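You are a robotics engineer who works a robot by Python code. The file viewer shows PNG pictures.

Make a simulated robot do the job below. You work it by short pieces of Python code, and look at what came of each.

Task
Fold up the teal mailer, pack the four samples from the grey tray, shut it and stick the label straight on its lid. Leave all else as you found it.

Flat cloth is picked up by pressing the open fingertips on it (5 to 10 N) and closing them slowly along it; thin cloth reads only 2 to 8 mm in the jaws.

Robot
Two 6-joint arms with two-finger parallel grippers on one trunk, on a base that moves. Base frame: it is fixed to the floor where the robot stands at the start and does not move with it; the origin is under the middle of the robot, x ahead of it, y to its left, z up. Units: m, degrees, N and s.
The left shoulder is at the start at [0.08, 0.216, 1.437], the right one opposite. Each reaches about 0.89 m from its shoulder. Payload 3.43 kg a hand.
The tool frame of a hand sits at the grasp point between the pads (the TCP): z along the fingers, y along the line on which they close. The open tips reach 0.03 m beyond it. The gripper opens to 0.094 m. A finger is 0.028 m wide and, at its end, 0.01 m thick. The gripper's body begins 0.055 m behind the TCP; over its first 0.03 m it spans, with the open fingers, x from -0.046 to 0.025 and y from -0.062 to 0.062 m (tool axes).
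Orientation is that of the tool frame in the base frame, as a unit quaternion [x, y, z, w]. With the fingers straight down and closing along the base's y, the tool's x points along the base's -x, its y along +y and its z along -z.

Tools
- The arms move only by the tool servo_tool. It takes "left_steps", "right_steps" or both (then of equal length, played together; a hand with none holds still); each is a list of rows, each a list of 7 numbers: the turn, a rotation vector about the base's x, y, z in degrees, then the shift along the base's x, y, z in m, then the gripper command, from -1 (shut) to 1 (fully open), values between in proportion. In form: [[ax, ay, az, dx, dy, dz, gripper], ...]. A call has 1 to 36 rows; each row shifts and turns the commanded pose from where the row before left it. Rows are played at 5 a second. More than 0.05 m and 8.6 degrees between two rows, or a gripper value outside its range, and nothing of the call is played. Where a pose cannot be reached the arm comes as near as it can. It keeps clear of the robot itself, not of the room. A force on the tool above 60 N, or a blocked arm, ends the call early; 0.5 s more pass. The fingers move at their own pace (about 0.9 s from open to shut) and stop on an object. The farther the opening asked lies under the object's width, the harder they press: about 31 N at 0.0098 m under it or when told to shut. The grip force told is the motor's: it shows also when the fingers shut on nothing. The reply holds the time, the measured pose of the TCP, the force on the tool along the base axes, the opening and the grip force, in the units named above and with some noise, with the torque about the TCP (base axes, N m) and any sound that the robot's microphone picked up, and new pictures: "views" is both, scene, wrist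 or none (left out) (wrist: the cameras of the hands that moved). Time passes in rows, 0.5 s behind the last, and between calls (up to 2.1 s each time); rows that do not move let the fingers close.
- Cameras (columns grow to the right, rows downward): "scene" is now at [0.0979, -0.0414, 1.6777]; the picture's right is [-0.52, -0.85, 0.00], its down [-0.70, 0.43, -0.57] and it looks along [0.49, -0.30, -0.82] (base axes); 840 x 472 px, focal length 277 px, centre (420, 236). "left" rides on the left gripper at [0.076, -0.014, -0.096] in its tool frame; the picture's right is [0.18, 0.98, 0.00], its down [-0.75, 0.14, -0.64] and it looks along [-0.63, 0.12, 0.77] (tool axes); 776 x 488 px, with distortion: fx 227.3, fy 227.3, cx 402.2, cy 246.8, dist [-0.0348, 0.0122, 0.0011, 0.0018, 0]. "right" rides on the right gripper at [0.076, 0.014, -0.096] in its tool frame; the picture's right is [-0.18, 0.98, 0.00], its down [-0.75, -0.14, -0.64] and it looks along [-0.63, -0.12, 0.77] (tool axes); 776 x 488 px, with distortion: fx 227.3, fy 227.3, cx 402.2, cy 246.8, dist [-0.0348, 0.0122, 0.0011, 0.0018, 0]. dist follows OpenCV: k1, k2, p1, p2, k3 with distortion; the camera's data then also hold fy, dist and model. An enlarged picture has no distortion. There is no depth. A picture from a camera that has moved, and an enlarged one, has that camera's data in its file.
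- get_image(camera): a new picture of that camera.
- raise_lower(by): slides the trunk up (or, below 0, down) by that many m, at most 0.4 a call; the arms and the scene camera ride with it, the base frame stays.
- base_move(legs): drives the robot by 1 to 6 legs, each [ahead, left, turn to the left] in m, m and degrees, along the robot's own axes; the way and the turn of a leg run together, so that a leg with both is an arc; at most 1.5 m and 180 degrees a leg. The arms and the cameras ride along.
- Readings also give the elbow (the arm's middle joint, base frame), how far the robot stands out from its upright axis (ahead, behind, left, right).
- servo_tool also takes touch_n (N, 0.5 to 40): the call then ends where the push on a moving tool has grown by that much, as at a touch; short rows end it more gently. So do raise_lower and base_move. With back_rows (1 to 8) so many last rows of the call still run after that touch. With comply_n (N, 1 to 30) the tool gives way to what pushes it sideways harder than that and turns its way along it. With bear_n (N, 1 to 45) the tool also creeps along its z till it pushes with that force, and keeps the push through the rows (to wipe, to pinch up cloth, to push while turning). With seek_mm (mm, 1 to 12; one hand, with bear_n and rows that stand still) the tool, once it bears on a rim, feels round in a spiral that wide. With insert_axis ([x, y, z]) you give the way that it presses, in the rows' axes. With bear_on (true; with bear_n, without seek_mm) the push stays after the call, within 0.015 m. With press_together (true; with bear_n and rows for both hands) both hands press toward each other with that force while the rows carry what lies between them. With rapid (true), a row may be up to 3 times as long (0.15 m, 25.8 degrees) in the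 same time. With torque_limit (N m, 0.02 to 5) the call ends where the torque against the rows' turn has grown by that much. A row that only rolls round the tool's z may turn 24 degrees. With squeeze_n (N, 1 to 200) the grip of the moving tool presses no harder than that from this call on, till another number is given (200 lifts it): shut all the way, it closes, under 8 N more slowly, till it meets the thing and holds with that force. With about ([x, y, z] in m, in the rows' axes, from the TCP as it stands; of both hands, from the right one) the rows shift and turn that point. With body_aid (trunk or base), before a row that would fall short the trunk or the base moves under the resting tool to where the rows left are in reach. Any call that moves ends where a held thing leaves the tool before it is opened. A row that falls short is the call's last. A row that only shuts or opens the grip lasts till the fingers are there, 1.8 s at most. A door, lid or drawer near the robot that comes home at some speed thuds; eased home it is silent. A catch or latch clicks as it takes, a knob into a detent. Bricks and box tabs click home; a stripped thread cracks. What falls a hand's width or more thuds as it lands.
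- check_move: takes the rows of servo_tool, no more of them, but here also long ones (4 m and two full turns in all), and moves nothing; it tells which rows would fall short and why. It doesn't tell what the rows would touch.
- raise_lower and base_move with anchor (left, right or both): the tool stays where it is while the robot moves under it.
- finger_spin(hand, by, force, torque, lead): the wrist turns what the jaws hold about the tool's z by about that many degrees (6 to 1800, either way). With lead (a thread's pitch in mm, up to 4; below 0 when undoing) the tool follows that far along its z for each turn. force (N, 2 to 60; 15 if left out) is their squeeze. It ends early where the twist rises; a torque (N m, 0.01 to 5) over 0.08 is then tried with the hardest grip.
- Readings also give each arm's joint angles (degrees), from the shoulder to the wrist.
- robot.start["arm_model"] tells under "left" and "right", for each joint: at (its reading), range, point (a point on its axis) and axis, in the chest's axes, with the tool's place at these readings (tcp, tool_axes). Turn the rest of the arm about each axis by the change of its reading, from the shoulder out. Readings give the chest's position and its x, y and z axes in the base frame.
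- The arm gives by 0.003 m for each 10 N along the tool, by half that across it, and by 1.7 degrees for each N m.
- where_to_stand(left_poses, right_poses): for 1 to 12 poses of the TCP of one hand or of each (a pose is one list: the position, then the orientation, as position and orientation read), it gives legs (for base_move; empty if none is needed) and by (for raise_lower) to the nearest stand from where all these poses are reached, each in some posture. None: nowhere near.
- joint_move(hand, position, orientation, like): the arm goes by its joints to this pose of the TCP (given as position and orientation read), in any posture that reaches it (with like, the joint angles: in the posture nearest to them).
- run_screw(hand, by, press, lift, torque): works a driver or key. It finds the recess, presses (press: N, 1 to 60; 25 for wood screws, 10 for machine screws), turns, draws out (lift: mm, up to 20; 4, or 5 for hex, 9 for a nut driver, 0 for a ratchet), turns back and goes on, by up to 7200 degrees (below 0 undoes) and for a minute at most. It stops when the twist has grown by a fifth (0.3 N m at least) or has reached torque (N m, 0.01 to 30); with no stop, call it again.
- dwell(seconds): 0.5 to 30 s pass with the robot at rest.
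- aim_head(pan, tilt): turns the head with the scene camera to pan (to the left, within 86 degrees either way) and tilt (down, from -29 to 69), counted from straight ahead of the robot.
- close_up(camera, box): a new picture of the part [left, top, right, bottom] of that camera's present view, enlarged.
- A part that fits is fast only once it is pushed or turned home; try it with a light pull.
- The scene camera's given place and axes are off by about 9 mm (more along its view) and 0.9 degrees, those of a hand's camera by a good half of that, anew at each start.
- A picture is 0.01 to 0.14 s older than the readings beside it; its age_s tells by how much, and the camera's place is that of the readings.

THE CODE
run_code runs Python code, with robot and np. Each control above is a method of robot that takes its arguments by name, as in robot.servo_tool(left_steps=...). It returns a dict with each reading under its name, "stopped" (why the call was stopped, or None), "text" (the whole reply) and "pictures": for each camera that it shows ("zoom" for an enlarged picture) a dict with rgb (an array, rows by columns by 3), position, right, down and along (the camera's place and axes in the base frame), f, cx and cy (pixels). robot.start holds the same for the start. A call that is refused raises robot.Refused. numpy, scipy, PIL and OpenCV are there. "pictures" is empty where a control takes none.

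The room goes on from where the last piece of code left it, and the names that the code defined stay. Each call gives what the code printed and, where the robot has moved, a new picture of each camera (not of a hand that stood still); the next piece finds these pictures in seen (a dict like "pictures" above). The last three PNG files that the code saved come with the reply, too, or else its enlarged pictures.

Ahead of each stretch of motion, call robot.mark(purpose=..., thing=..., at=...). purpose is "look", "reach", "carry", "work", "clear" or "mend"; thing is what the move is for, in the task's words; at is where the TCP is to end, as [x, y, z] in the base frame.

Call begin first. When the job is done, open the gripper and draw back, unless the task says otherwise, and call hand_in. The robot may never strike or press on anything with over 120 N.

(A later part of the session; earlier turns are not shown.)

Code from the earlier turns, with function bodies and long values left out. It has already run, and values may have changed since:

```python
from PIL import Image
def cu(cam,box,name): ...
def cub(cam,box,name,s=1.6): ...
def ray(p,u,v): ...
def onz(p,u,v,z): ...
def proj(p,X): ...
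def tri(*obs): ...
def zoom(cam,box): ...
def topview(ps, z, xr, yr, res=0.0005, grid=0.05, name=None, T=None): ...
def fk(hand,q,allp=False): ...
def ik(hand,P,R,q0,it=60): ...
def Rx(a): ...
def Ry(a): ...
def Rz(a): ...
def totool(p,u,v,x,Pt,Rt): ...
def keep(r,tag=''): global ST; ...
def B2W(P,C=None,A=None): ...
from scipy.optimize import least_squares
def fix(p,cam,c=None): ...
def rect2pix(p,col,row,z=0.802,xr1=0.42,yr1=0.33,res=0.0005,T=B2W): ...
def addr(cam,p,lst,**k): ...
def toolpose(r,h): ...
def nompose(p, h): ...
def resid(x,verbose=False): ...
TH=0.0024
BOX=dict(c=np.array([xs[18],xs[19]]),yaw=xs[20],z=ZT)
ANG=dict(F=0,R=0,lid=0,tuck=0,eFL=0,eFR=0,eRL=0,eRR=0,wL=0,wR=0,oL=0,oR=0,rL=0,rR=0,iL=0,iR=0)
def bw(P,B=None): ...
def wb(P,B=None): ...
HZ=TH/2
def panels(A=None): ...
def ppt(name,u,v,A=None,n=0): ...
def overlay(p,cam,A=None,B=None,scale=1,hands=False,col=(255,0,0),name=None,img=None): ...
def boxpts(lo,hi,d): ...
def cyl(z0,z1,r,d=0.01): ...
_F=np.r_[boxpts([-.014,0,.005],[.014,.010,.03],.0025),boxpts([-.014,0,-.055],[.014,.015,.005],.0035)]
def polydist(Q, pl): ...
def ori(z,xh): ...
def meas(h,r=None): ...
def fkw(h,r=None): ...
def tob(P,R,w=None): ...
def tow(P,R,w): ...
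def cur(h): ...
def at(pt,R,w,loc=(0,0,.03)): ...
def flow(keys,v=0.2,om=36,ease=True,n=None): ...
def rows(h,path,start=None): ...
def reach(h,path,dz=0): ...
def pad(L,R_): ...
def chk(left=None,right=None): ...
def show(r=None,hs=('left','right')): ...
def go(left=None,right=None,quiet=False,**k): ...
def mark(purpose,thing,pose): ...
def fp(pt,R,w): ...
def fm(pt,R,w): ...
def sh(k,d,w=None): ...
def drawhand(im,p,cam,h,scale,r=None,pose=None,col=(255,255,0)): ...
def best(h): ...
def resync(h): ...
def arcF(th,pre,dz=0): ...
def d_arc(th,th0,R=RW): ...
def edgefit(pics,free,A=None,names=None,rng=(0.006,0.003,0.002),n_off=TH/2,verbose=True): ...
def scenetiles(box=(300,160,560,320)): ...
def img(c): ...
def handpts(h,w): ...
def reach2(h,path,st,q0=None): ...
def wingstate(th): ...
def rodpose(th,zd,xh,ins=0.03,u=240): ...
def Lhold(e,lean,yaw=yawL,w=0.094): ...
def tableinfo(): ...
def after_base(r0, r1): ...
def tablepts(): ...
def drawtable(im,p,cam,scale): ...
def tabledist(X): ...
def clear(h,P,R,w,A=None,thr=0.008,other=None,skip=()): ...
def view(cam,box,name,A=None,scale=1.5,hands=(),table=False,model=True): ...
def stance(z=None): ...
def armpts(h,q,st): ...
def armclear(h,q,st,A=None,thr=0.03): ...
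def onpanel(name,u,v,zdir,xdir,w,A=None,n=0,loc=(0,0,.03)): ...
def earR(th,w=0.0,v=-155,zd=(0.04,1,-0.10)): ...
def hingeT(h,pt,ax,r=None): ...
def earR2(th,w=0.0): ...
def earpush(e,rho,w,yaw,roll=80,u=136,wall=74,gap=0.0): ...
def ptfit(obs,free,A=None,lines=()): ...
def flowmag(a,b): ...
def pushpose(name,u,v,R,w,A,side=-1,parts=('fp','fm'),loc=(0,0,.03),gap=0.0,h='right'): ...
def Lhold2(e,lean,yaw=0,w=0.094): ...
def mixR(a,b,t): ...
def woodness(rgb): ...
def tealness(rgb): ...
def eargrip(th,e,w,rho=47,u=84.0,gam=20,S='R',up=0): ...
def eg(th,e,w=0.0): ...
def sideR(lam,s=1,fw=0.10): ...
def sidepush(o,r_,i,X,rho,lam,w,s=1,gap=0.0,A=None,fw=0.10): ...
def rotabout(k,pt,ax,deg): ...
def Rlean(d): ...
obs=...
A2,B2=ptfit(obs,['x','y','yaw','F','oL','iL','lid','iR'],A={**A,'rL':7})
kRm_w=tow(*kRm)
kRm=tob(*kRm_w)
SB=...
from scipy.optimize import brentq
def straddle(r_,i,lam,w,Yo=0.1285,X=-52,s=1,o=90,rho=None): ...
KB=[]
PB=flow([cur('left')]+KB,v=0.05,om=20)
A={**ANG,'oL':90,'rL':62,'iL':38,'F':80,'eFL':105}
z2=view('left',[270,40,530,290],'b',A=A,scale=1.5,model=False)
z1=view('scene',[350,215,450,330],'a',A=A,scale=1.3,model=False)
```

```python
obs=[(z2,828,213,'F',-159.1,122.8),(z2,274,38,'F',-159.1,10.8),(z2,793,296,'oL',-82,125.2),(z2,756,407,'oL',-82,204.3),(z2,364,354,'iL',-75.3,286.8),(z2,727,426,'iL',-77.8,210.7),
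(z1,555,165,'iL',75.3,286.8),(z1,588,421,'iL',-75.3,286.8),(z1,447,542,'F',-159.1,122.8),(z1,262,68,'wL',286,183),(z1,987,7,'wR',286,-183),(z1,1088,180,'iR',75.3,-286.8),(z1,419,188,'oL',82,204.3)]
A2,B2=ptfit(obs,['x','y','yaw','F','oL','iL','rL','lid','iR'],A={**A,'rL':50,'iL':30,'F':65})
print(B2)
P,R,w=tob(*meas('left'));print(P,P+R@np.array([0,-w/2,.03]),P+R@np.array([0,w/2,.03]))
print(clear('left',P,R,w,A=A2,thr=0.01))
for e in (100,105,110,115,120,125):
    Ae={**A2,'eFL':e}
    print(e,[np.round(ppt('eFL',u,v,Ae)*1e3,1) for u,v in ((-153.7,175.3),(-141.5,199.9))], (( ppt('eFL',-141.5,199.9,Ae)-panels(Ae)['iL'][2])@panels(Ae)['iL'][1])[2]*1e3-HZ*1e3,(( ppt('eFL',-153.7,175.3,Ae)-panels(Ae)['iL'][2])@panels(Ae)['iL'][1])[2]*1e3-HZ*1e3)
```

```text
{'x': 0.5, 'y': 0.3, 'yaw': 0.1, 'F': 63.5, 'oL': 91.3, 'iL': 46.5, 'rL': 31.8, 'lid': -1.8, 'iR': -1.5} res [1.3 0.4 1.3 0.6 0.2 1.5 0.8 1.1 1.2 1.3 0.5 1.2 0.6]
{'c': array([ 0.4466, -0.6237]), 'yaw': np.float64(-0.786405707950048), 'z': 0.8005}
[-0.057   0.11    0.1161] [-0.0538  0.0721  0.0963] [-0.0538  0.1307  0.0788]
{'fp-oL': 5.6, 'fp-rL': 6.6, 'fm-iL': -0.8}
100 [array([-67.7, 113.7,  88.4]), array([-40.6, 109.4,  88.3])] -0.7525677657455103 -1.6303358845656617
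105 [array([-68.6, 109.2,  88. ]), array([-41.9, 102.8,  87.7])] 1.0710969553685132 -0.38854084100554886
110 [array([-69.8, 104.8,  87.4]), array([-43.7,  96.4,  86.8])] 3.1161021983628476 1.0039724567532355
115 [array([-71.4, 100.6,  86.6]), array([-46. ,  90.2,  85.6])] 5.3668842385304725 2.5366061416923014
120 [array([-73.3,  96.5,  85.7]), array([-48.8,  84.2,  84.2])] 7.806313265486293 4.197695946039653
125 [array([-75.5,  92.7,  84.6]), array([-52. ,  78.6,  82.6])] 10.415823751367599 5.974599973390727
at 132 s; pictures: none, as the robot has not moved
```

```python
kRm_w=tow(*kRm); ANG.update({**A2,'eFL':110,'eRL':90}); BOX.update(B2); kRm=tob(*kRm_w)
def cornR(psi,lam,s=1):
    p,l=np.radians(psi),np.radians(lam)
    yo=np.array([-np.cos(p)*np.cos(l),s*np.sin(p)*np.cos(l),-np.sin(l)]); z=np.array([np.cos(p)*np.sin(l),-s*np.sin(p)*np.sin(l),-np.cos(l)])
    y=yo*s
    return np.stack([np.cross(y,z),y,z],1)
def gapto(name,part,P,R,w,A,h='left',side=-1):
    pl,Rp,t=panels(A)[name];X=handpts(h,w)[part]@R.T+P;Q=(X-t)@Rp
    Q0=Q.copy();Q0[:,2]=HZ;m=polydist(Q0,pl)<0.0008
    if not m.any(): return 0.05
    return (side*(Q[m,2]-HZ)).min()-TH/2
def from_b(bxy,psi,lam,w,A,gap=0):
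    R=cornR(psi,lam)
    f=lambda z:gapto('iL','fm',np.array([bxy[0],bxy[1],z])-R@np.array([0,-w/2,.03]),R,w,A)-gap
    z=brentq(f,0.06,0.14)
    return (np.array([bxy[0],bxy[1],z])-R@np.array([0,-w/2,.03]),R,w)
def ab(k,s=1): return k[0]+k[1]@np.array([0,s*k[2]/2,.03]),k[0]+k[1]@np.array([0,-s*k[2]/2,.03])
def from_ab(a,bxy,A,gap=0):
    d=np.array(a[:2])-bxy;psi=np.degrees(np.arctan2(d[1],-d[0]));D=np.linalg.norm(d)
    def mk(z):
        lam=np.degrees(np.arctan2(z-a[2],D));w=np.hypot(z-a[2],D);R=cornR(psi,lam)
        return (np.array([bxy[0],bxy[1],z])-R@np.array([0,-w/2,.03]),R,w)
    z=brentq(lambda z:gapto('iL','fm',*mk(z),A)-gap,0.06,0.14)
    return mk(z)
def wedge_pt(F,s_=0.064):
    f=np.radians(F);return np.array([-0.082-s_*np.cos(f)-0.0012*np.sin(f),0.124,HZ+s_*np.sin(f)-0.0012*np.cos(f)])
A76={**ANG,'oL':90,'rL':32,'iL':44.5,'eFL':104}
bxy=np.array([-0.052,0.073])
K1=[from_b((-0.053,0.072),90,16.5,0.064,A76),from_b(bxy,72,19,0.085,A76),from_b(bxy,55,22,0.093,A76),from_b(bxy,40,24,0.093,A76)]
for k in K1:
    print([np.round(x*1e3,1) for x in ab(k)],round(k[2],4),clear('left',*k,A=A76,thr=0.008,other=cur('right')))
K2=[]
for F in (63.5,70,77,83,88):
    Ak={**A76,'F':F,'eFL':max(90,104-(F-63.5)*1.5)}
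    k=from_ab(wedge_pt(F),bxy,Ak);K2.append(k)
    print(F,[np.round(x*1e3,1) for x in ab(k)],round(k[2],4),clear('left',*k,A=Ak,thr=0.004,other=cur('right')))
print(np.round(_F[np.abs(_F[:,2]-_F[:,2].max())<1e-4]*1e3,1))
```

```text
[array([-53. , 133.4,  80.7]), array([-53. ,  72. ,  98.9])] 0.064 {'fp-oL': 7.0, 'fp-rL': 7.1, 'fm-iL': 0.0}
[array([-76.8, 149.4,  72. ]), array([-52. ,  73. ,  99.7])] 0.085 {'fm-iL': -0.0}
[array([-101.5,  143.6,   65.8]), array([-52. ,  73. , 100.6])] 0.093 {'fm-iL': 0.0}
[array([-117.1,  127.6,   63.4]), array([-52. ,  73. , 101.3])] 0.093 {'fp-F': 4.8, 'fp-eFL': 5.4, 'fm-iL': 0.0}
63.5 [array([-111.6,  124. ,   57.9]), array([-52. ,  73. , 101.2])] 0.0896 {'fp-F': 1.2, 'fp-eFL': 1.5, 'fm-iL': 0.0}
70 [array([-105. ,  124. ,   60.9]), array([-52. ,  73. , 101.1])] 0.0838 {'fp-F': 1.2, 'fp-eFL': 1.3, 'fm-iL': 0.0}
77 [array([-97.6, 124. ,  63.3]), array([-52. ,  73. , 100.9])] 0.0781 {'fp-F': 1.2, 'fp-eFL': 1.2, 'fm-iL': 0.0}
83 [array([-91. , 124. ,  64.6]), array([-52. ,  73. , 100.7])] 0.0737 {'fp-F': 1.2, 'fp-eFL': 1.2, 'fp-oL': 3.6, 'fm-iL': 0.0}
88 [array([-85.4, 124. ,  65.1]), array([-52. ,  73. , 100.5])] 0.0705 {'fp-F': 1.2, 'fp-eFL': 1.2, 'fp-oL': 0.2, 'fm-iL': -0.0}
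[[-14.    0.   30. ]
 [-14.    2.5  30. ]
 [-14.    5.   30. ]
 [-14.    7.5  30. ]
 [-14.   10.   30. ]
 [-11.7   0.   30. ]
 [-11.7   2.5  30. ]
 [-11.7   5.   30. ]
 [-11.7   7.5  30. ]
 [-11.7  10.   30. ]
 [ -9.3   0.   30. ]
 [ -9.3   2.5  30. ]
 [ -9.3   5.   30. ]
 [ -9.3   7.5  30. ]
 [ -9.3  10.   30. ]
 [ -7.    0.   30. ]
 [ -7.    2.5  30. ]
 [ -7.    5.   30. ]
 [ -7.    7.5  30. ]
 [ -7.   10.   30. ]
 [ -4.7   0.   30. ]
 [ -4.7   2.5  30. ]
 [ -4.7   5.   30. ]
 [ -4.7   7.5  30. ]
 [ -4.7  10.   30. ]
 [ -2.3   0.   30. ]
 [ -2.3   2.5  30. ]
 [ -2.3   5.   30. ]
 [ -2.3   7.5  30. ]
 [ -2.3  10.   30. ]
 [  0.    0.   30. ]
 [  0.    2.5  30. ]
 [  0.    5.   30. ]
 [  0.    7.5  30. ]
 [  0.   10.   30. ]
 [  2.3   0.   30. ]
 [  2.3   2.5  30. ]
 [  2.3   5.   30. ]
 [  2.3   7.5  30. ]
 [  2.3  10.   30. ]
 [  4.7   0.   30. ]
 [  4.7   2.5  30. ]
 [  4.7   5.   30. ]
 [  4.7   7.5  30. ]
 [  4.7  10.   30. ]
 [  7.    0.   30. ]
 [  7.    2.5  30. ]
 [  7.    5.   30. ]
 [  7.    7.5  30. ]
 [  7.   10.   30. ]
 [  9.3   0.   30. ]
 [  9.3   2.5  30. ]
 [  9.3   5.   30. ]
 [  9.3   7.5  30. ]
 [  9.3  10.   30. ]
 [ 11.7   0.   30. ]
 [ 11.7   2.5  30. ]
 [ 11.7   5.   30. ]
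 [ 11.7   7.5  30. ]
 [ 11.7  10.   30. ]
 [ 14.    0.   30. ]
 [ 14.    2.5  30. ]
 [ 14.    5.   30. ]
 [ 14.    7.5  30. ]
 [ 14.   10.   30. ]]
at 132 s; pictures: none, as the robot has not moved
```

```python
def quant(path,w0,lead=1,step=0.0035):
    ws=[k[2] for k in path];ws=ws[lead:]+[ws[-1]]*lead;out=[];last=w0
    for i,(k,w) in enumerate(zip(path,ws)):
        if abs(w-last)>=step:
            last=w if abs(ws[-1]-w)>=step or abs(ws[-1]-w)<1e-6 else ws[-1]
        out.append((k[0],k[1],last))
    return out
P1=flow([cur('left')]+K1,v=0.08,om=34)
P2=flow([K1[-1]]+K2,v=0.025,om=12)
PL=quant(P1+P2,0.062)
for k,k0 in zip(PL,P1+P2): print([np.round(x*1e3,1) for x in ab(k0)],round(k[2],4),clear('left',*k0,A=A76,thr=0.003,skip=('iL',)))
PR=flow([cur('right'),sh(cur('right'),[0,0,-0.002])],n=3)
chk(PL,PR)
```

```text
[array([-51.8, 129.7,  69.9]), array([-51.9,  69.5,  85.7])] 0.062 {}
[array([-52.9, 133.2,  80.8]), array([-52.9,  71.9,  98.8])] 0.0705 {}
[array([-57.6, 138.8,  78.9]), array([-51.2,  73.3,  99.4])] 0.0777 {}
[array([-66.5, 145.7,  75.5]), array([-51.7,  73.4,  99.6])] 0.0847 {}
[array([-76.2, 149.4,  72.2]), array([-52. ,  73. ,  99.7])] 0.0887 {}
[array([-85. , 148.9,  69.7]), array([-51.8,  72.5, 100. ])] 0.0887 {}
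[array([-94. , 147. ,  67.4]), array([-51.9,  72.3, 100.3])] 0.093 {}
[array([-101.9,  143.4,   65.7]), array([-52. ,  73.1, 100.6])] 0.093 {}
[array([-108.6,  138.1,   64.6]), array([-52. ,  73.7, 100.7])] 0.093 {}
[array([-114.6,  131.1,   63.7]), array([-52. ,  73.3, 101. ])] 0.093 {}
[array([-117.1,  127.6,   63.4]), array([-52. ,  73. , 101.3])] 0.093 {}
[array([-116.3,  127. ,   61.6]), array([-52. ,  72.8, 100.8])] 0.093 {}
[array([-114. ,  125.4,   58.9]), array([-52. ,  72.8, 100.5])] 0.0892 {}
[array([-111.2,  124. ,   58.1]), array([-52.2,  72.9, 101.1])] 0.0853 {'fp-F': 0.8, 'fp-eFL': 1.1}
[array([-106.8,  124. ,   60.1]), array([-52.1,  72.9, 101.1])] 0.0853 {'fp-F': -1.2, 'fp-eFL': -1.0}
[array([-102.7,  124. ,   61.7]), array([-52. ,  73. , 101.1])] 0.0791 {'fp-F': -1.1, 'fp-eFL': -1.2}
[array([-99. , 124. ,  62.9]), array([-52.,  73., 101.])] 0.0791 {'fp-F': -1.1, 'fp-eFL': -1.0}
[array([-95.6, 124. ,  63.7]), array([-52. ,  73. , 100.9])] 0.0746 {'fp-F': -0.5, 'fp-eFL': -1.1}
[array([-92.5, 124. ,  64.4]), array([-52. ,  73. , 100.8])] 0.0746 {'fp-F': 0.8, 'fp-eFL': -1.0}
[array([-89.5, 124. ,  64.7]), array([-52. ,  73. , 100.7])] 0.0746 {'fp-eFL': -1.0, 'fp-oL': 2.5}
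[array([-86.6, 124. ,  65. ]), array([-52. ,  73. , 100.6])] 0.0705 {'fp-eFL': -1.1, 'fp-oL': 0.8}
[array([-85.4, 124. ,  65.1]), array([-52. ,  73. , 100.5])] 0.0705 {'fp-eFL': -1.1, 'fp-oL': 0.2}
L 22 {'bad': [], 'lo': array([ -19.,  -22.,  116.,    5., -107.,   23.]), 'hi': array([ -8.,  -4., 127.,  19., -77.,  78.]), 'step': np.float64(8.0)}
R 22 {'bad': [], 'lo': array([-22.,   4.,  90., -14., -76.,  37.]), 'hi': array([-22.,   4.,  90., -14., -75.,  37.]), 'step': np.float64(0.0)}
every row is in reach
at 132 s; pictures: scene
```

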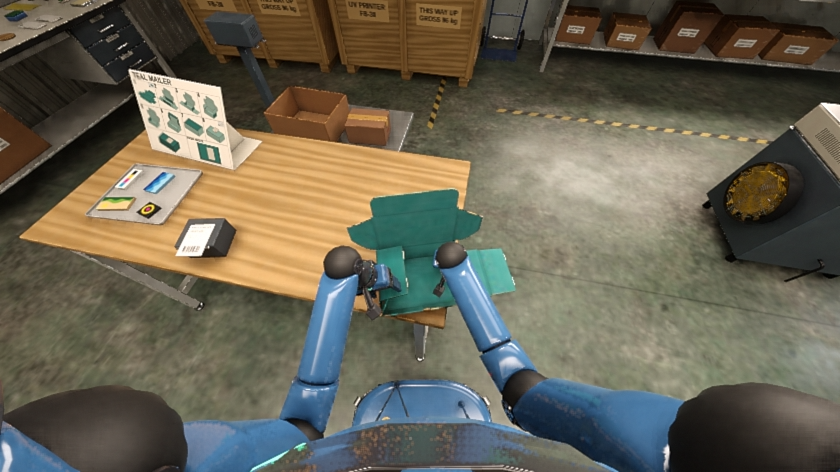

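```python
PL=[sh(k,[0.0015,0,0]) if i>=11 else k for i,k in enumerate(PL)]
mark('mend','front wall of the mailer',PL[-1])
r=go(PL,PR)
A={**A76,'F':88,'eFL':90}
z1=view('scene',[350,215,450,330],'a',A=A,scale=1.3,model=True)
z2=view('left',[200,20,560,300],'b',A=A,scale=1.5,model=False)
z3=view('right',None,'c',A=A,scale=1.5,model=True)
```

```text
left tcp [-76.9 111.1 108.4] tip [-68.7  98.5  82.5] err [-1.5 -0.  -0.4] [-0.1  0.1  0.3] w 0.0711 fg 2.1 F [-3.4  2.7  1.8] M [0.06 0.08 0.02]
right tcp [ 26.7 -98.2  34.9] tip [  37.5 -102.9    7.3] err [2.1 1.5 5.8] [-0.5  0.   0.1] w 0.0062 fg 31.0 F [-0.4 -3.8 17.2] M [-0.02  0.18 -0.01]
t 136.8 chest z 1.3899 stopped: None ["left joints allow a turn about the tool's z of: [220.0, -120.0]", "right joints allow a turn about the tool's z of: [130.0, -210.0]", 'stops so far: 1, the hardest at 82 N']
at 137 s; pictures: scene, left, a.png, b.png, c.png
```

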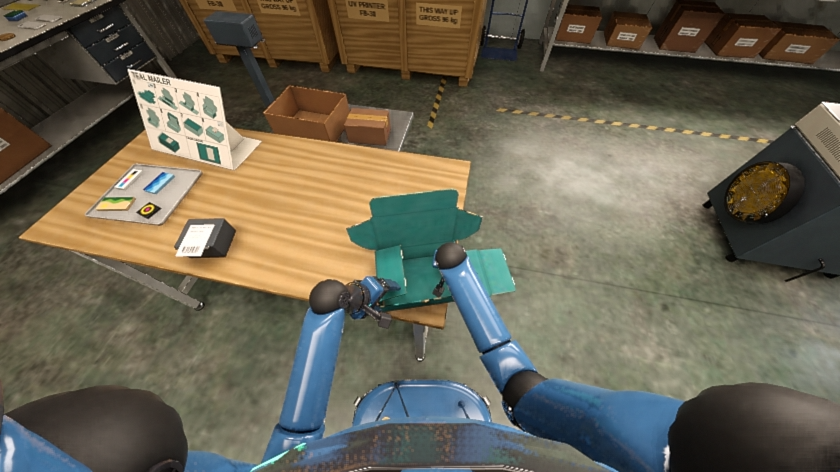

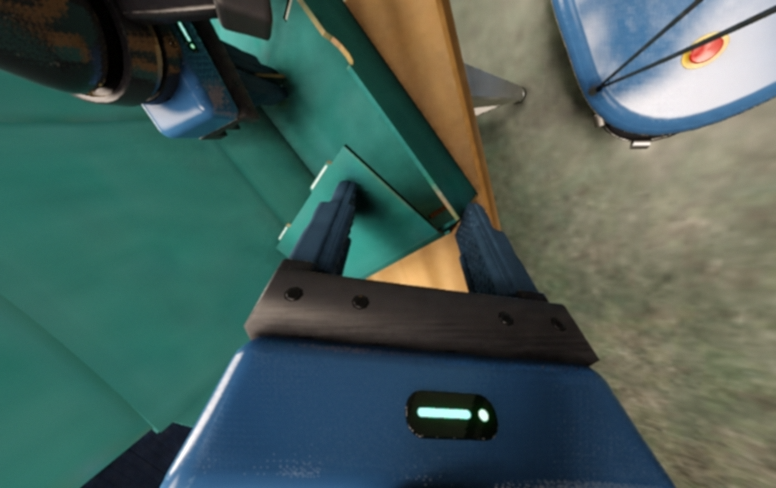

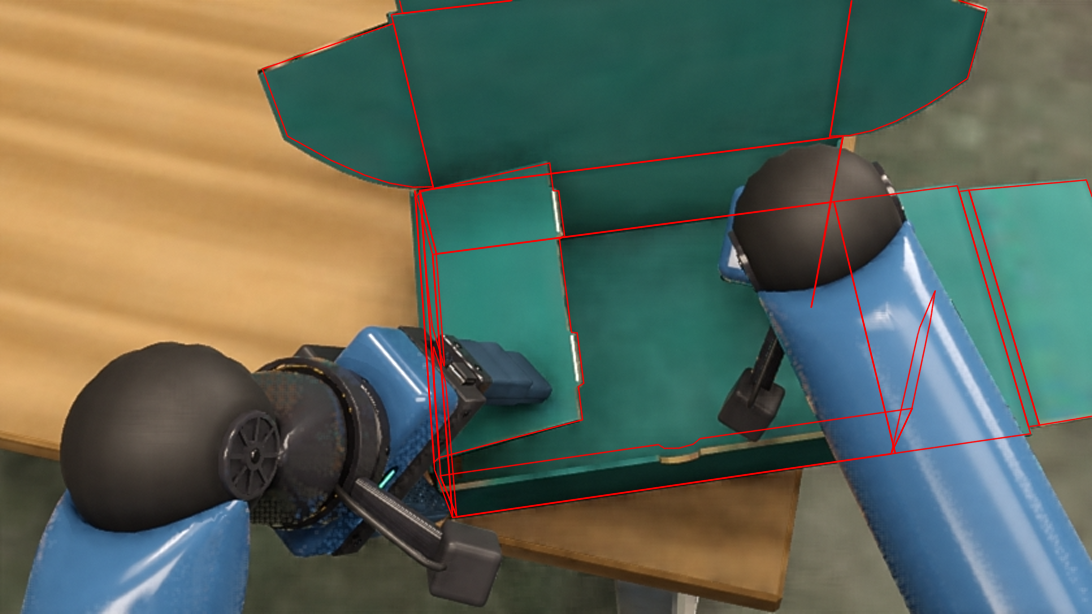

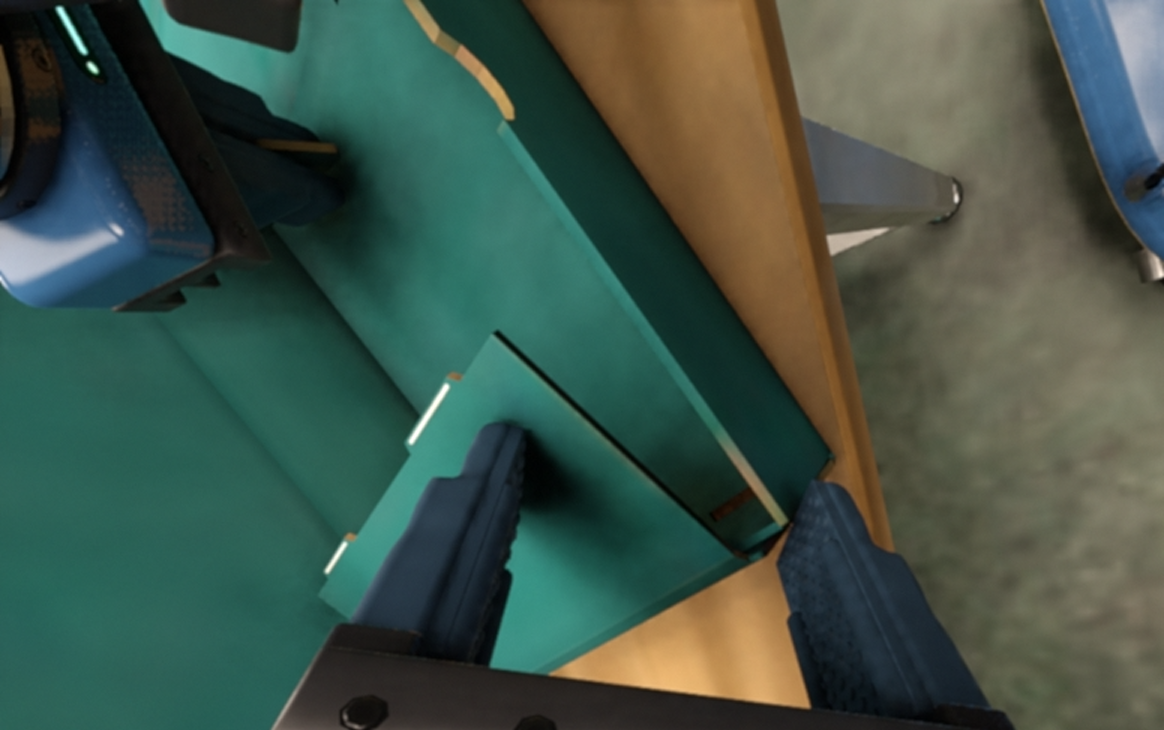

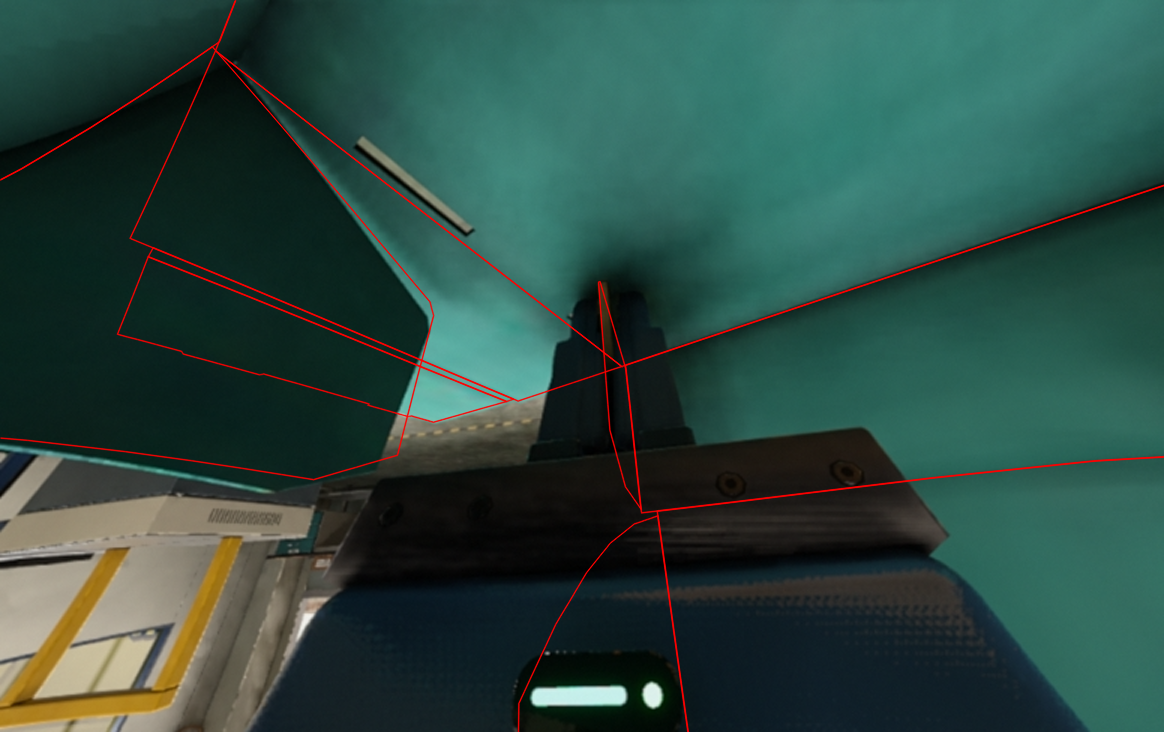

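```python
obs=[(z2,783,527,'F',-159.1,122.8),(z2,502,125,'F',-159.1,10.8),(z2,831,457,'oL',-82,125.2),(z2,497,332,'iL',-75.3,286.8),(z2,320,597,'iL',75.3,286.8),(z2,744,556,'iL',-77.8,210.7),
(z1,549,162,'iL',75.3,286.8),(z1,582,421,'iL',-75.3,286.8),(z1,441,490,'F',-159.1,122.8),(z1,259,71,'wL',286,183),(z1,986,9,'wR',286,-183),(z1,1086,181,'iR',75.3,-286.8),(z1,661,458,'F',-159.1,10.8)]
A2,B2=ptfit(obs,['x','y','yaw','F','oL','iL','rL','lid','iR'],A=A)
print(B2)
P,R,w=tob(*meas('left'));print(ab((P,R,w)))
print(clear('left',P,R,w,A=A2,thr=0.01))
```

```text
{'x': -1.3, 'y': 0.5, 'yaw': 0.1, 'F': 83.3, 'oL': 88.0, 'iL': 7.9, 'rL': 67.9, 'lid': -2.0, 'iR': -1.4} res [0.6 1.1 0.9 0.8 0.8 2.7 2.  1.3 0.4 0.9 0.4 0.3 0.8]
{'c': array([ 0.4453, -0.6232]), 'yaw': np.float64(-0.7073286836598263), 'z': 0.8005}
(array([-0.0857,  0.124 ,  0.0646]), array([-0.0516,  0.0729,  0.1003]))
{'fp-F': -1.0, 'fp-eFL': -1.1, 'fp-oL': -0.7, 'fp-rL': 8.7, 'fm-iL': -0.2}
at 137 s; pictures: none, as the robot has not moved
```

```python
kRm_w=tow(*kRm); ANG.update({**A2,'rL':50,'iL':26,'eFL':90}); BOX.update(B2); kRm=tob(*kRm_w)
def cornerkey(r_,i,rho,psi,lam,axy,off=0.0):
    Ak={**ANG,'oL':90,'rL':r_,'iL':i,'F':88}
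    _,Rp,t=panels(Ak)['iL'];c=ppt('iL',-50,210.7+rho,Ak)-Rp[:,2]*TH/2
    R=cornR(psi,lam)
    def mk(x):
        w,az=x;a=np.array([axy[0],axy[1],az])-R[:,0]*off
        return (a-R@np.array([0,w/2,.03]),R,w)
    def f(x):
        P,R_,w=mk(x);return (P+R_@np.array([-.014,-w/2,.03])-c)[1:]
    s=least_squares(f,[0.05,0.05],x_scale=0.01);return mk(s.x),Ak
axy=np.array([-0.0815,0.1236])  # commanded; hand sits about 1.5 mm short in X
K3=[]
for r_,i,rho,psi,lam in [(56,34,39,56,19),(64,46,40,55,6),(72,58,41,53,0),(79,71,43,49,0),(83,82,45,46,0),(86,88,47,45,0)]:
    k,Ak=cornerkey(r_,i,rho,psi,lam,axy,off=0.002*(r_+i-90)/84);K3.append(k)
    print(r_+i,[np.round(x*1e3,1) for x in ab(k)],round(k[2],4),clear('left',*sh(k,[-0.0015,0,0]),A=Ak,thr=0.004,other=cur('right')))
P3=flow([cur('left')]+K3,v=0.03,om=16)
PL=quant(P3,cur('left')[2])
print([round(k[2],4) for k in PL])
chk(PL)
```

```text
90 [array([-81.5, 123.6,  64.1]), array([-47.4,  73.1,  85.1])] 0.0645 {'fp-F': -0.5, 'fp-eFL': -0.4, 'fp-oL': -0.9, 'fm-iL': 0.0}
110 [array([-81.1, 123.9,  64.1]), array([-45.8,  73.4,  70.6])] 0.0619 {'fp-F': -0.9, 'fp-eFL': -0.1, 'fp-oL': -1.2, 'fp-rL': 3.1, 'fm-iL': 0.0}
130 [array([-80.7, 124.2,  56.8]), array([-46.3,  78.5,  56.8])] 0.0572 {'fp-F': -1.2, 'fp-eFL': -1.2, 'fp-oL': -0.8, 'fp-rL': 1.6, 'fm-iL': 0.0}
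150 [array([-80.4, 124.5,  44.9]), array([-48. ,  87.2,  44.9])] 0.0495 {'fp-F': -1.2, 'fp-eFL': -1.0, 'fp-oL': -0.5, 'fp-rL': 2.2, 'fm-iL': -0.0}
165 [array([-80.2, 124.8,  37.9]), array([-52.7,  96.3,  37.9])] 0.0397 {'fp-F': -1.2, 'fp-eFL': -0.8, 'fp-oL': -0.8, 'fp-rL': 2.6, 'fm-iL': -0.0}
174 [array([-80.1, 125. ,  34.1]), array([-57.9, 102.8,  34.1])] 0.0314 {'fp-F': -1.2, 'fp-eFL': -0.9, 'fp-oL': -1.0, 'fp-rL': 2.7, 'fm-iL': 0.0}
[0.0705, 0.0662, 0.0662, 0.0662, 0.0662, 0.0662, 0.0662, 0.062, 0.062, 0.058, 0.058, 0.0523, 0.0483, 0.0422, 0.0351, 0.0314, 0.0314]
L 17 {'bad': [], 'lo': array([ -21.,  -18.,  109.,    0., -108.,   52.]), 'hi': array([ -9.,  -3., 124.,  18., -84.,  72.]), 'step': np.float64(3.0)}
every row is in reach
at 137 s; pictures: scene
```

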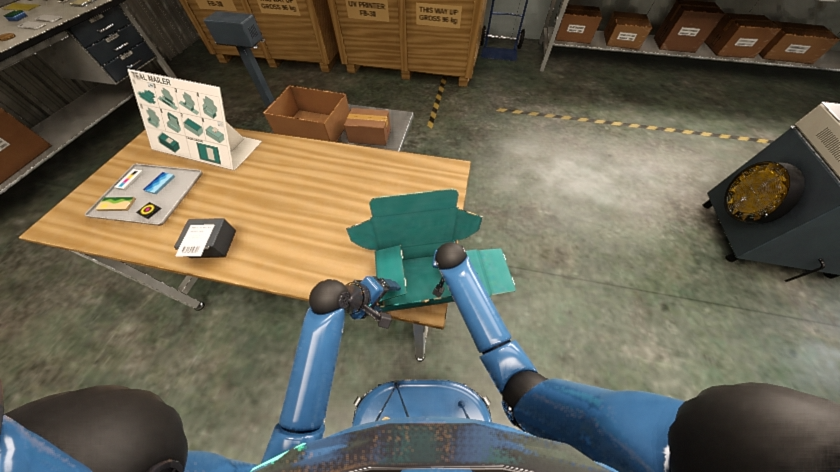

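```python
mark('work','left inner wall of the mailer',PL[-1])
r=go(PL)
A={**ANG,'oL':90,'rL':86,'iL':88,'F':88}
z1=view('scene',[350,215,450,330],'a',A=A,scale=1.3,model=False)
z2=view('left',[220,20,600,320],'b',A=A,scale=1.5,model=False)
z3=view('left',[220,20,600,320],'c',A=A,scale=1.5,model=True)
```

```text
left tcp [-73.2 110.6  74.4] tip [-72.7 110.6  44.4] err [-4.2 -3.3 10.3] [-0.2 -0.8 -0.4] w 0.0356 fg 12.5 F [-7.5 -2.5 23.7] M [-0.22 -0.15 -0.34]
right tcp [ 28.  -98.9  34.8] tip [  38.9 -103.5    7.2] err [2.3 1.3 5.7] [-0.3 -0.   0. ] w 0.0063 fg 30.7 F [ 4.4 -1.  14.8] M [-0.04  0.24 -0.05]
t 140.4 chest z 1.3912 stopped: None ["left joints allow a turn about the tool's z of: [240.0, -90.0]", 'stops so far: 1, the hardest at 82 N']
at 140 s; pictures: scene, left, a.png, b.png, c.png
```

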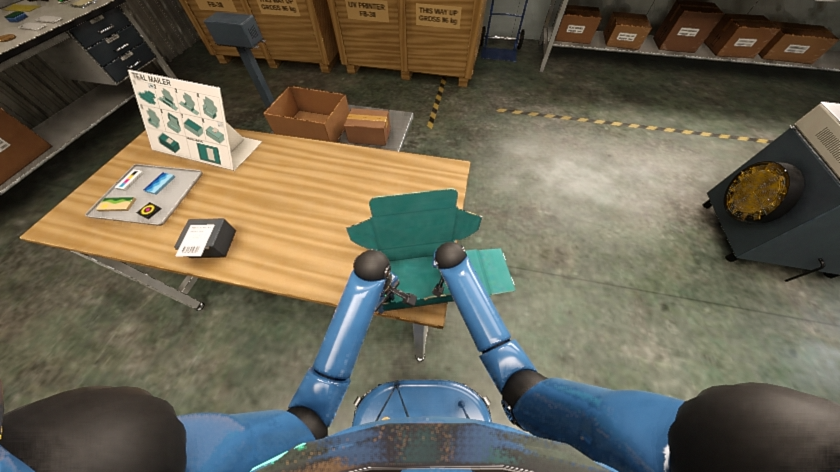

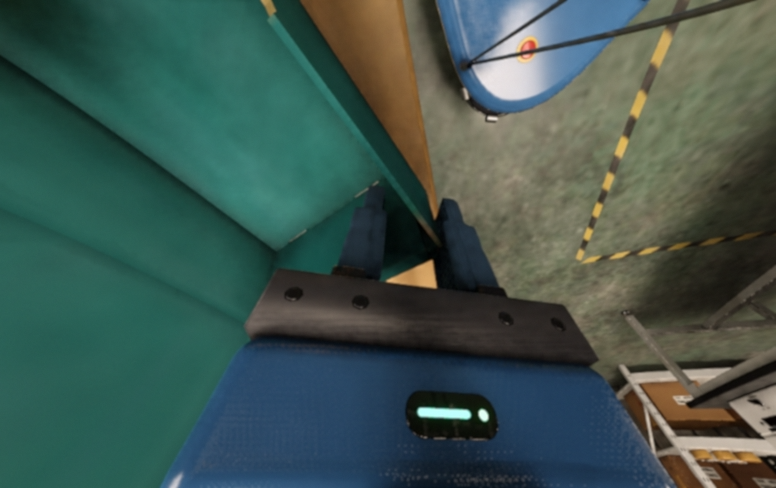

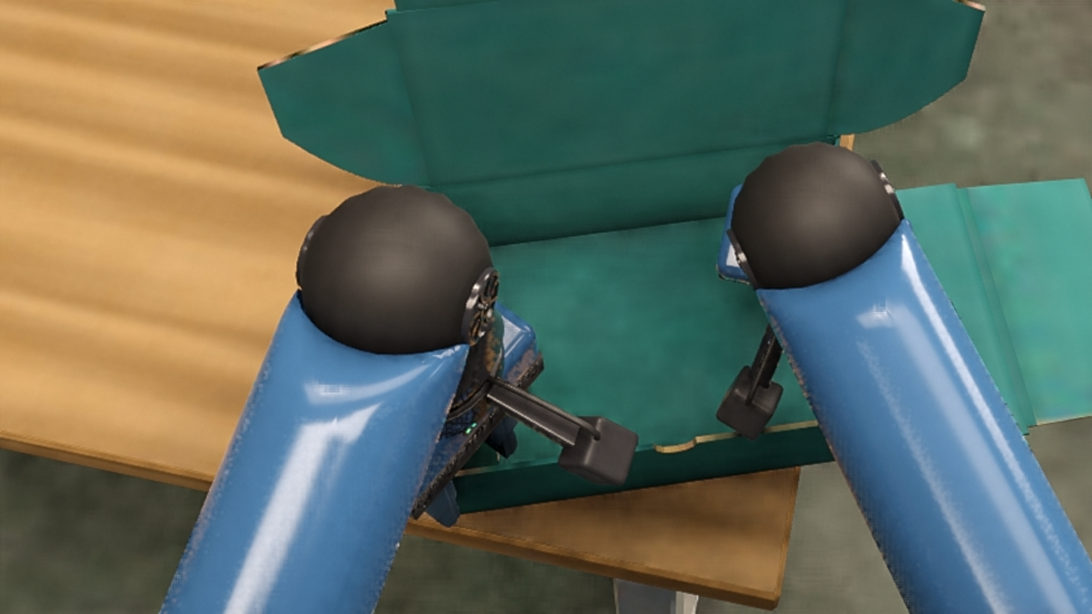

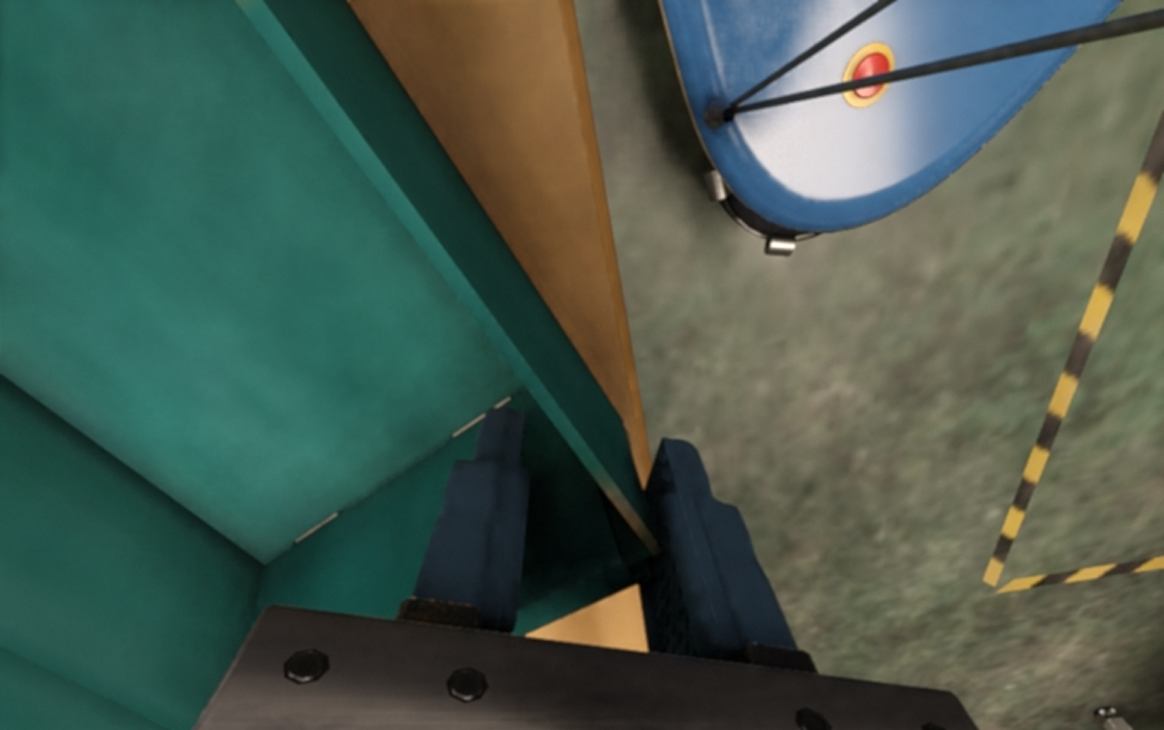

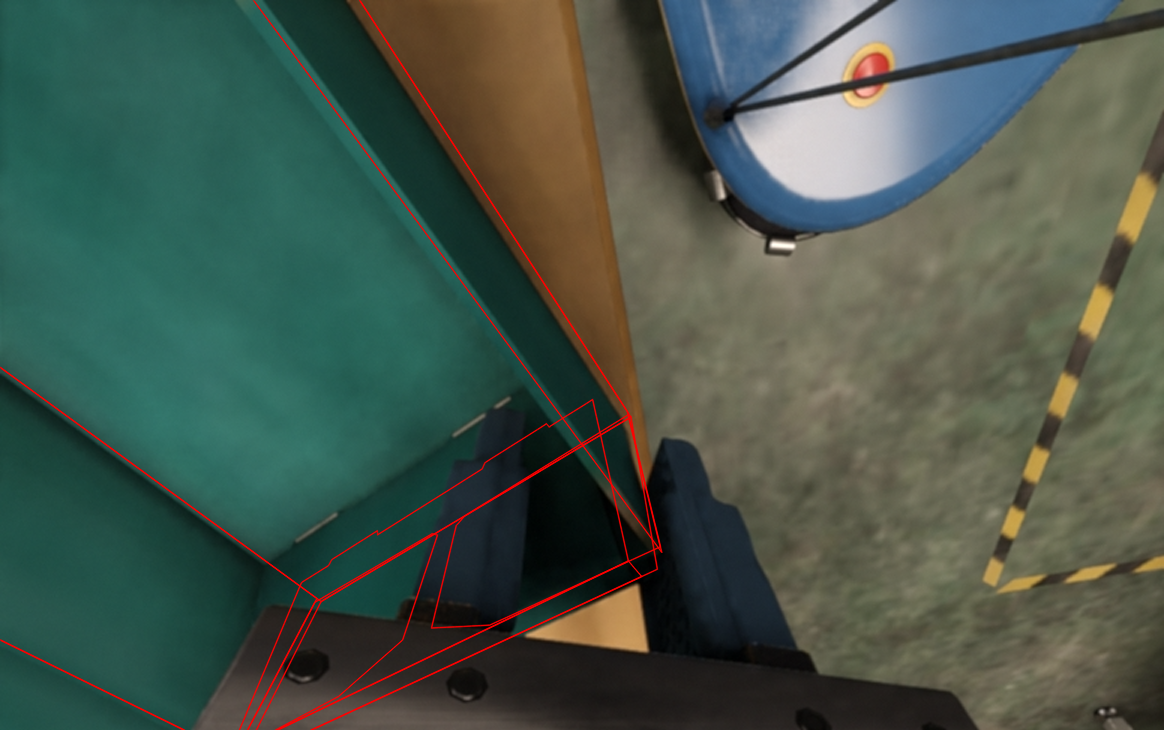

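```python
obs=[(z2,511,398,'iL',-56.5,289.8),(z2,453,437,'iL',-28.5,289.8),(z2,338,514,'iL',28.5,289.8),(z2,295,543,'iL',56.5,289.8),(z2,655,550,'F',-159.1,122.8),(z2,623,420,'oL',-82,125.2),(z2,246,0,'F',-159.1,12),
(z1,258,68,'wL',286,183),(z1,983,7,'wR',286,-183),(z1,1083,178,'iR',75.3,-286.8),(z1,657,448,'F',-159.1,10.8)]
A2,B2=ptfit(obs,['x','y','yaw','F','iL','rL','lid','iR'],A={**A,'rL':100,'iL':60})
print(B2, ppt('iL',-50,289.8,A2),ppt('iL',-50,210.7,A2))
P,R,w=tob(*meas('left'));print(ab((P,R,w)))
print(clear('left',P,R,w,A=A2,thr=0.01))
z2=view('left',[370,180,480,290],'b',A=A2,scale=1.5,model=False)
im=np.array(Image.open('b.png')).astype(float);Image.fromarray(np.clip((im/255)**0.5*300,0,255).astype(np.uint8)).save('b.png')
```

```text
{'x': 2.3, 'y': -0.3, 'yaw': -0.1, 'F': 86.3, 'iL': 79.9, 'rL': 82.9, 'lid': -1.4, 'iR': -1.9} res [0.7 1.5 1.  0.3 1.2 0.3 1.1 0.9 0.3 0.3 1.6]
{'c': array([ 0.4476, -0.6235]), 'yaw': np.float64(-0.805649795566473), 'z': 0.8005} [-0.05    0.0954  0.0055] [-0.05    0.1188  0.0811]
(array([-0.0852,  0.1232,  0.0442]), array([-0.0602,  0.0979,  0.0446]))
{'fp-F': -0.3, 'fp-eFL': -0.7, 'fp-oL': 0.1, 'fp-rL': 4.3, 'fp-iL': 8.1, 'fm-iL': -1.1}
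at 140 s; pictures: b.png
```

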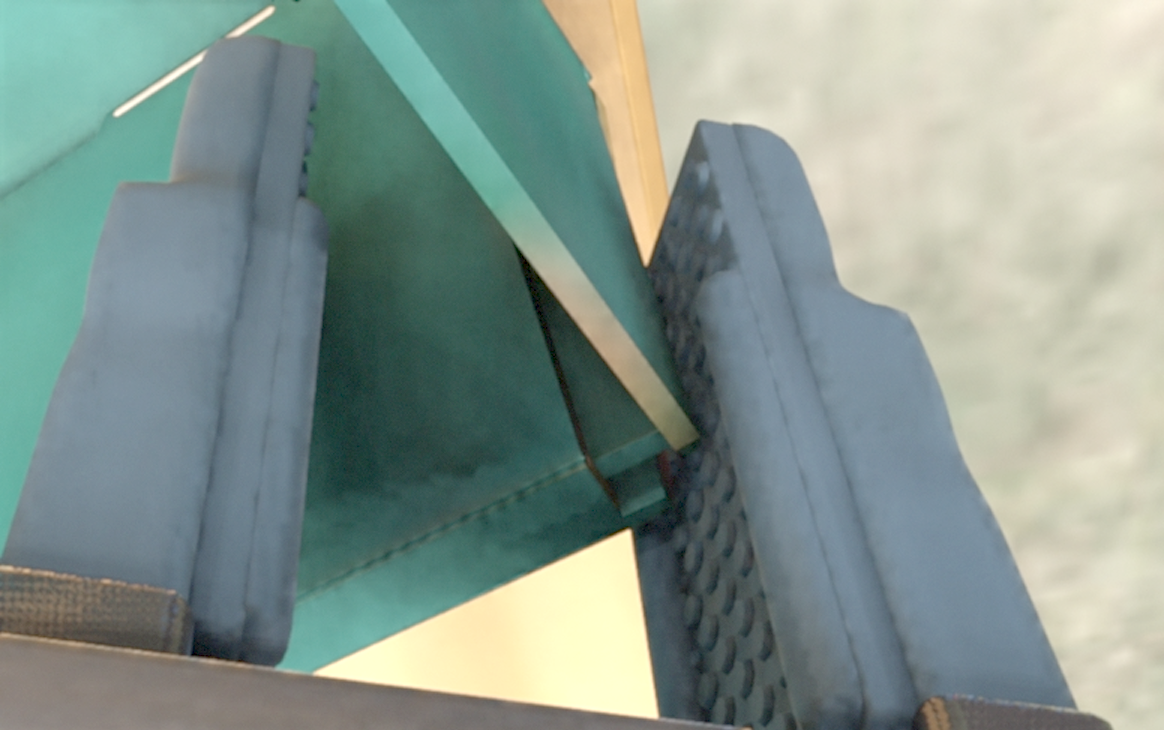

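```python
kRm_w=tow(*kRm); ANG.update(A2); BOX.update(B2); kRm=tob(*kRm_w)
R45=cornR(45,0)
def ck(q,az,wreal,wcmd=None): 
    return (np.array([q[0]+0.0015,q[1],az])-R45@np.array([0,wreal/2,.03]),R45,wcmd if wcmd is not None else wreal)
q=(-0.0818,0.1262)
PL=[ck((-0.083,0.1265),0.041,0.038,0.040),ck((-0.083,0.127),0.0445,0.040),ck((-0.0825,0.1268),0.045,0.040),ck(q,0.0455,0.038,0.034),ck(q,0.046,0.034,0.028),ck(q,0.0465,0.030,0.022),ck(q,0.047,0.028,0.017),ck(q,0.047,0.028,0.017),ck(q,0.047,0.028,0.017)]
print(cur('left')[0],[np.round(k[0]*1e3,1) for k in PL])
mark('work','left inner wall of the mailer',PL[-1])
r=go(PL)
A={**ANG,'oL':90,'rL':88,'iL':92,'F':90}
z2=view('left',[220,20,600,320],'b',A=A,scale=1.5,model=False)
im=np.array(Image.open('b.png')).astype(float);Image.fromarray(np.clip((im/255)**0.6*290,0,255).astype(np.uint8)).save('b.png')
z3=view('left',[220,20,600,320],'c',A=A,scale=1.5,model=True)
```

```text
[-0.0715  0.1141  0.0641] [array([-68.1, 113.1,  71. ]), array([-67.4, 112.9,  74.5]), array([-66.9, 112.7,  75. ]), array([-66.9, 112.8,  75.5]), array([-68.3, 114.2,  76. ]), array([-69.7, 115.6,  76.5]), array([-70.4, 116.3,  77. ]), array([-70.4, 116.3,  77. ]), array([-70.4, 116.3,  77. ])]
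left tcp [-70.7 112.7  76.5] tip [-70.4 112.2  46.5] err [-0.3 -3.6 -0.5] [-0.8 -0.7 -1.1] w 0.0351 fg 28.6 F [ 0.9 -6.8 -2.9] M [-0.44 -0.4  -0.64]
right tcp [ 26.1 -99.4  35.4] tip [  37.  -103.9    7.8] err [2.5 0.5 6.3] [-0.  -0.2 -0.3] w 0.0063 fg 31.2 F [-0.8  1.2 17.5] M [ 0.18  0.11 -0.24]
t 142.5 chest z 1.3912 stopped: None ["left joints allow a turn about the tool's z of: [240.0, -100.0]", 'stops so far: 1, the hardest at 82 N']
at 143 s; pictures: scene, left, b.png, c.png
```

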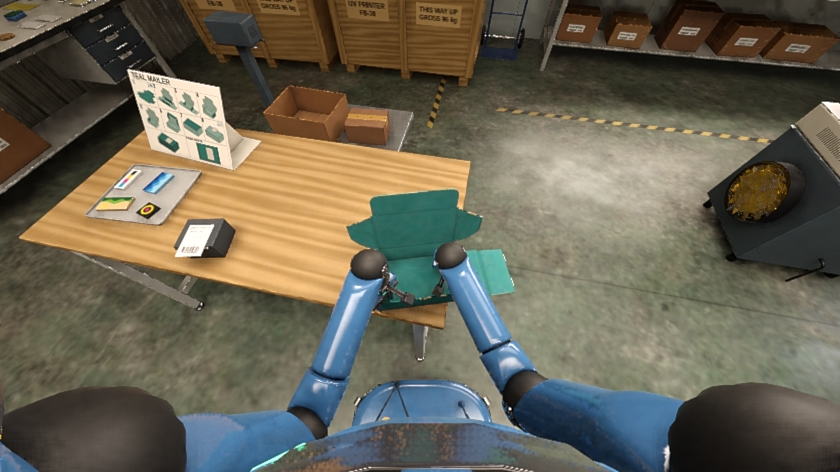

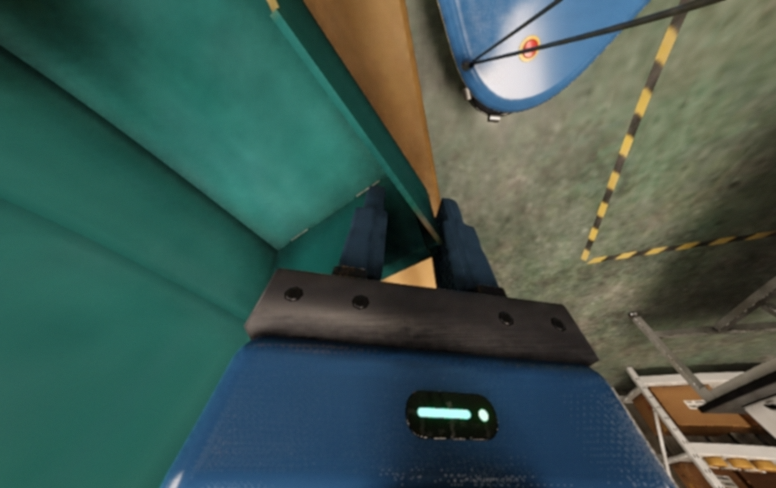

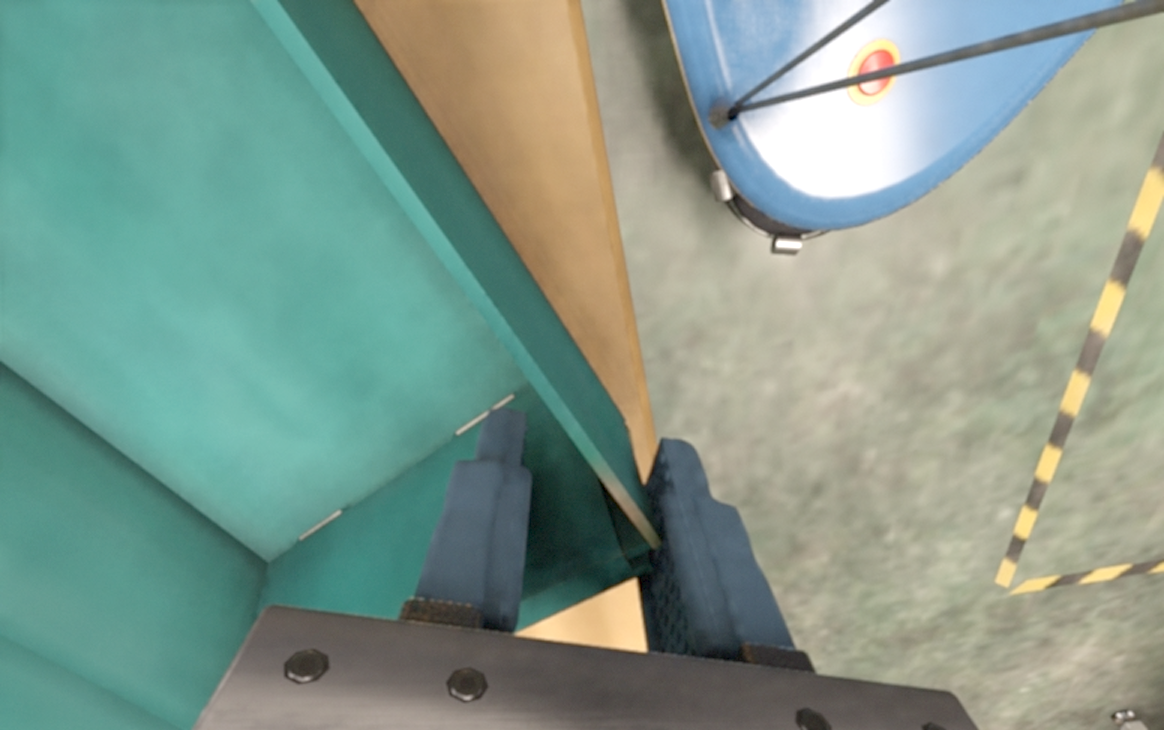

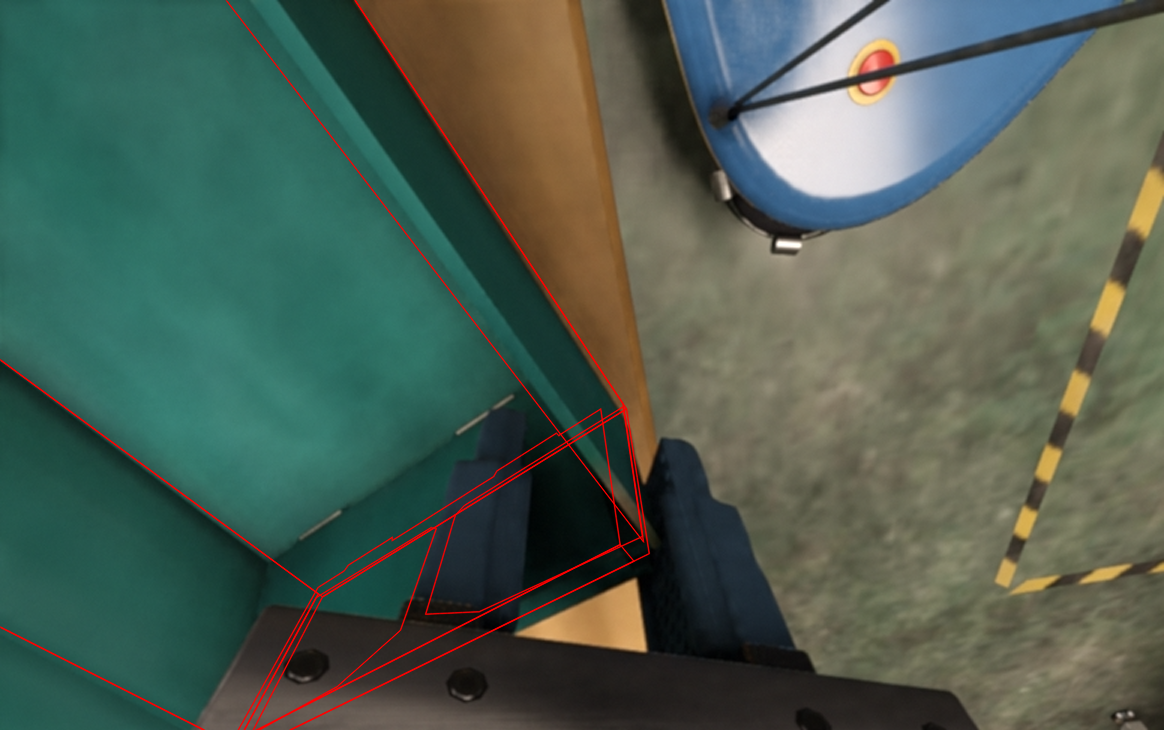

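```python
def bright(name,g=0.5,k=300):
    im=np.array(Image.open(name+'.png')).astype(float);Image.fromarray(np.clip((im/255)**g*k,0,255).astype(np.uint8)).save(name+'.png')
z2=view('left',[400,215,460,275],'a',A=A,scale=1.5,model=False);bright('a',0.45,400)
z3=view('left',[260,160,400,270],'b',A=A,scale=1.5,model=False);bright('b',0.6,300)
z4=view('right',None,'c',A=A,scale=1.5,model=False)
```

```text
at 143 s; pictures: a.png, b.png, c.png
```

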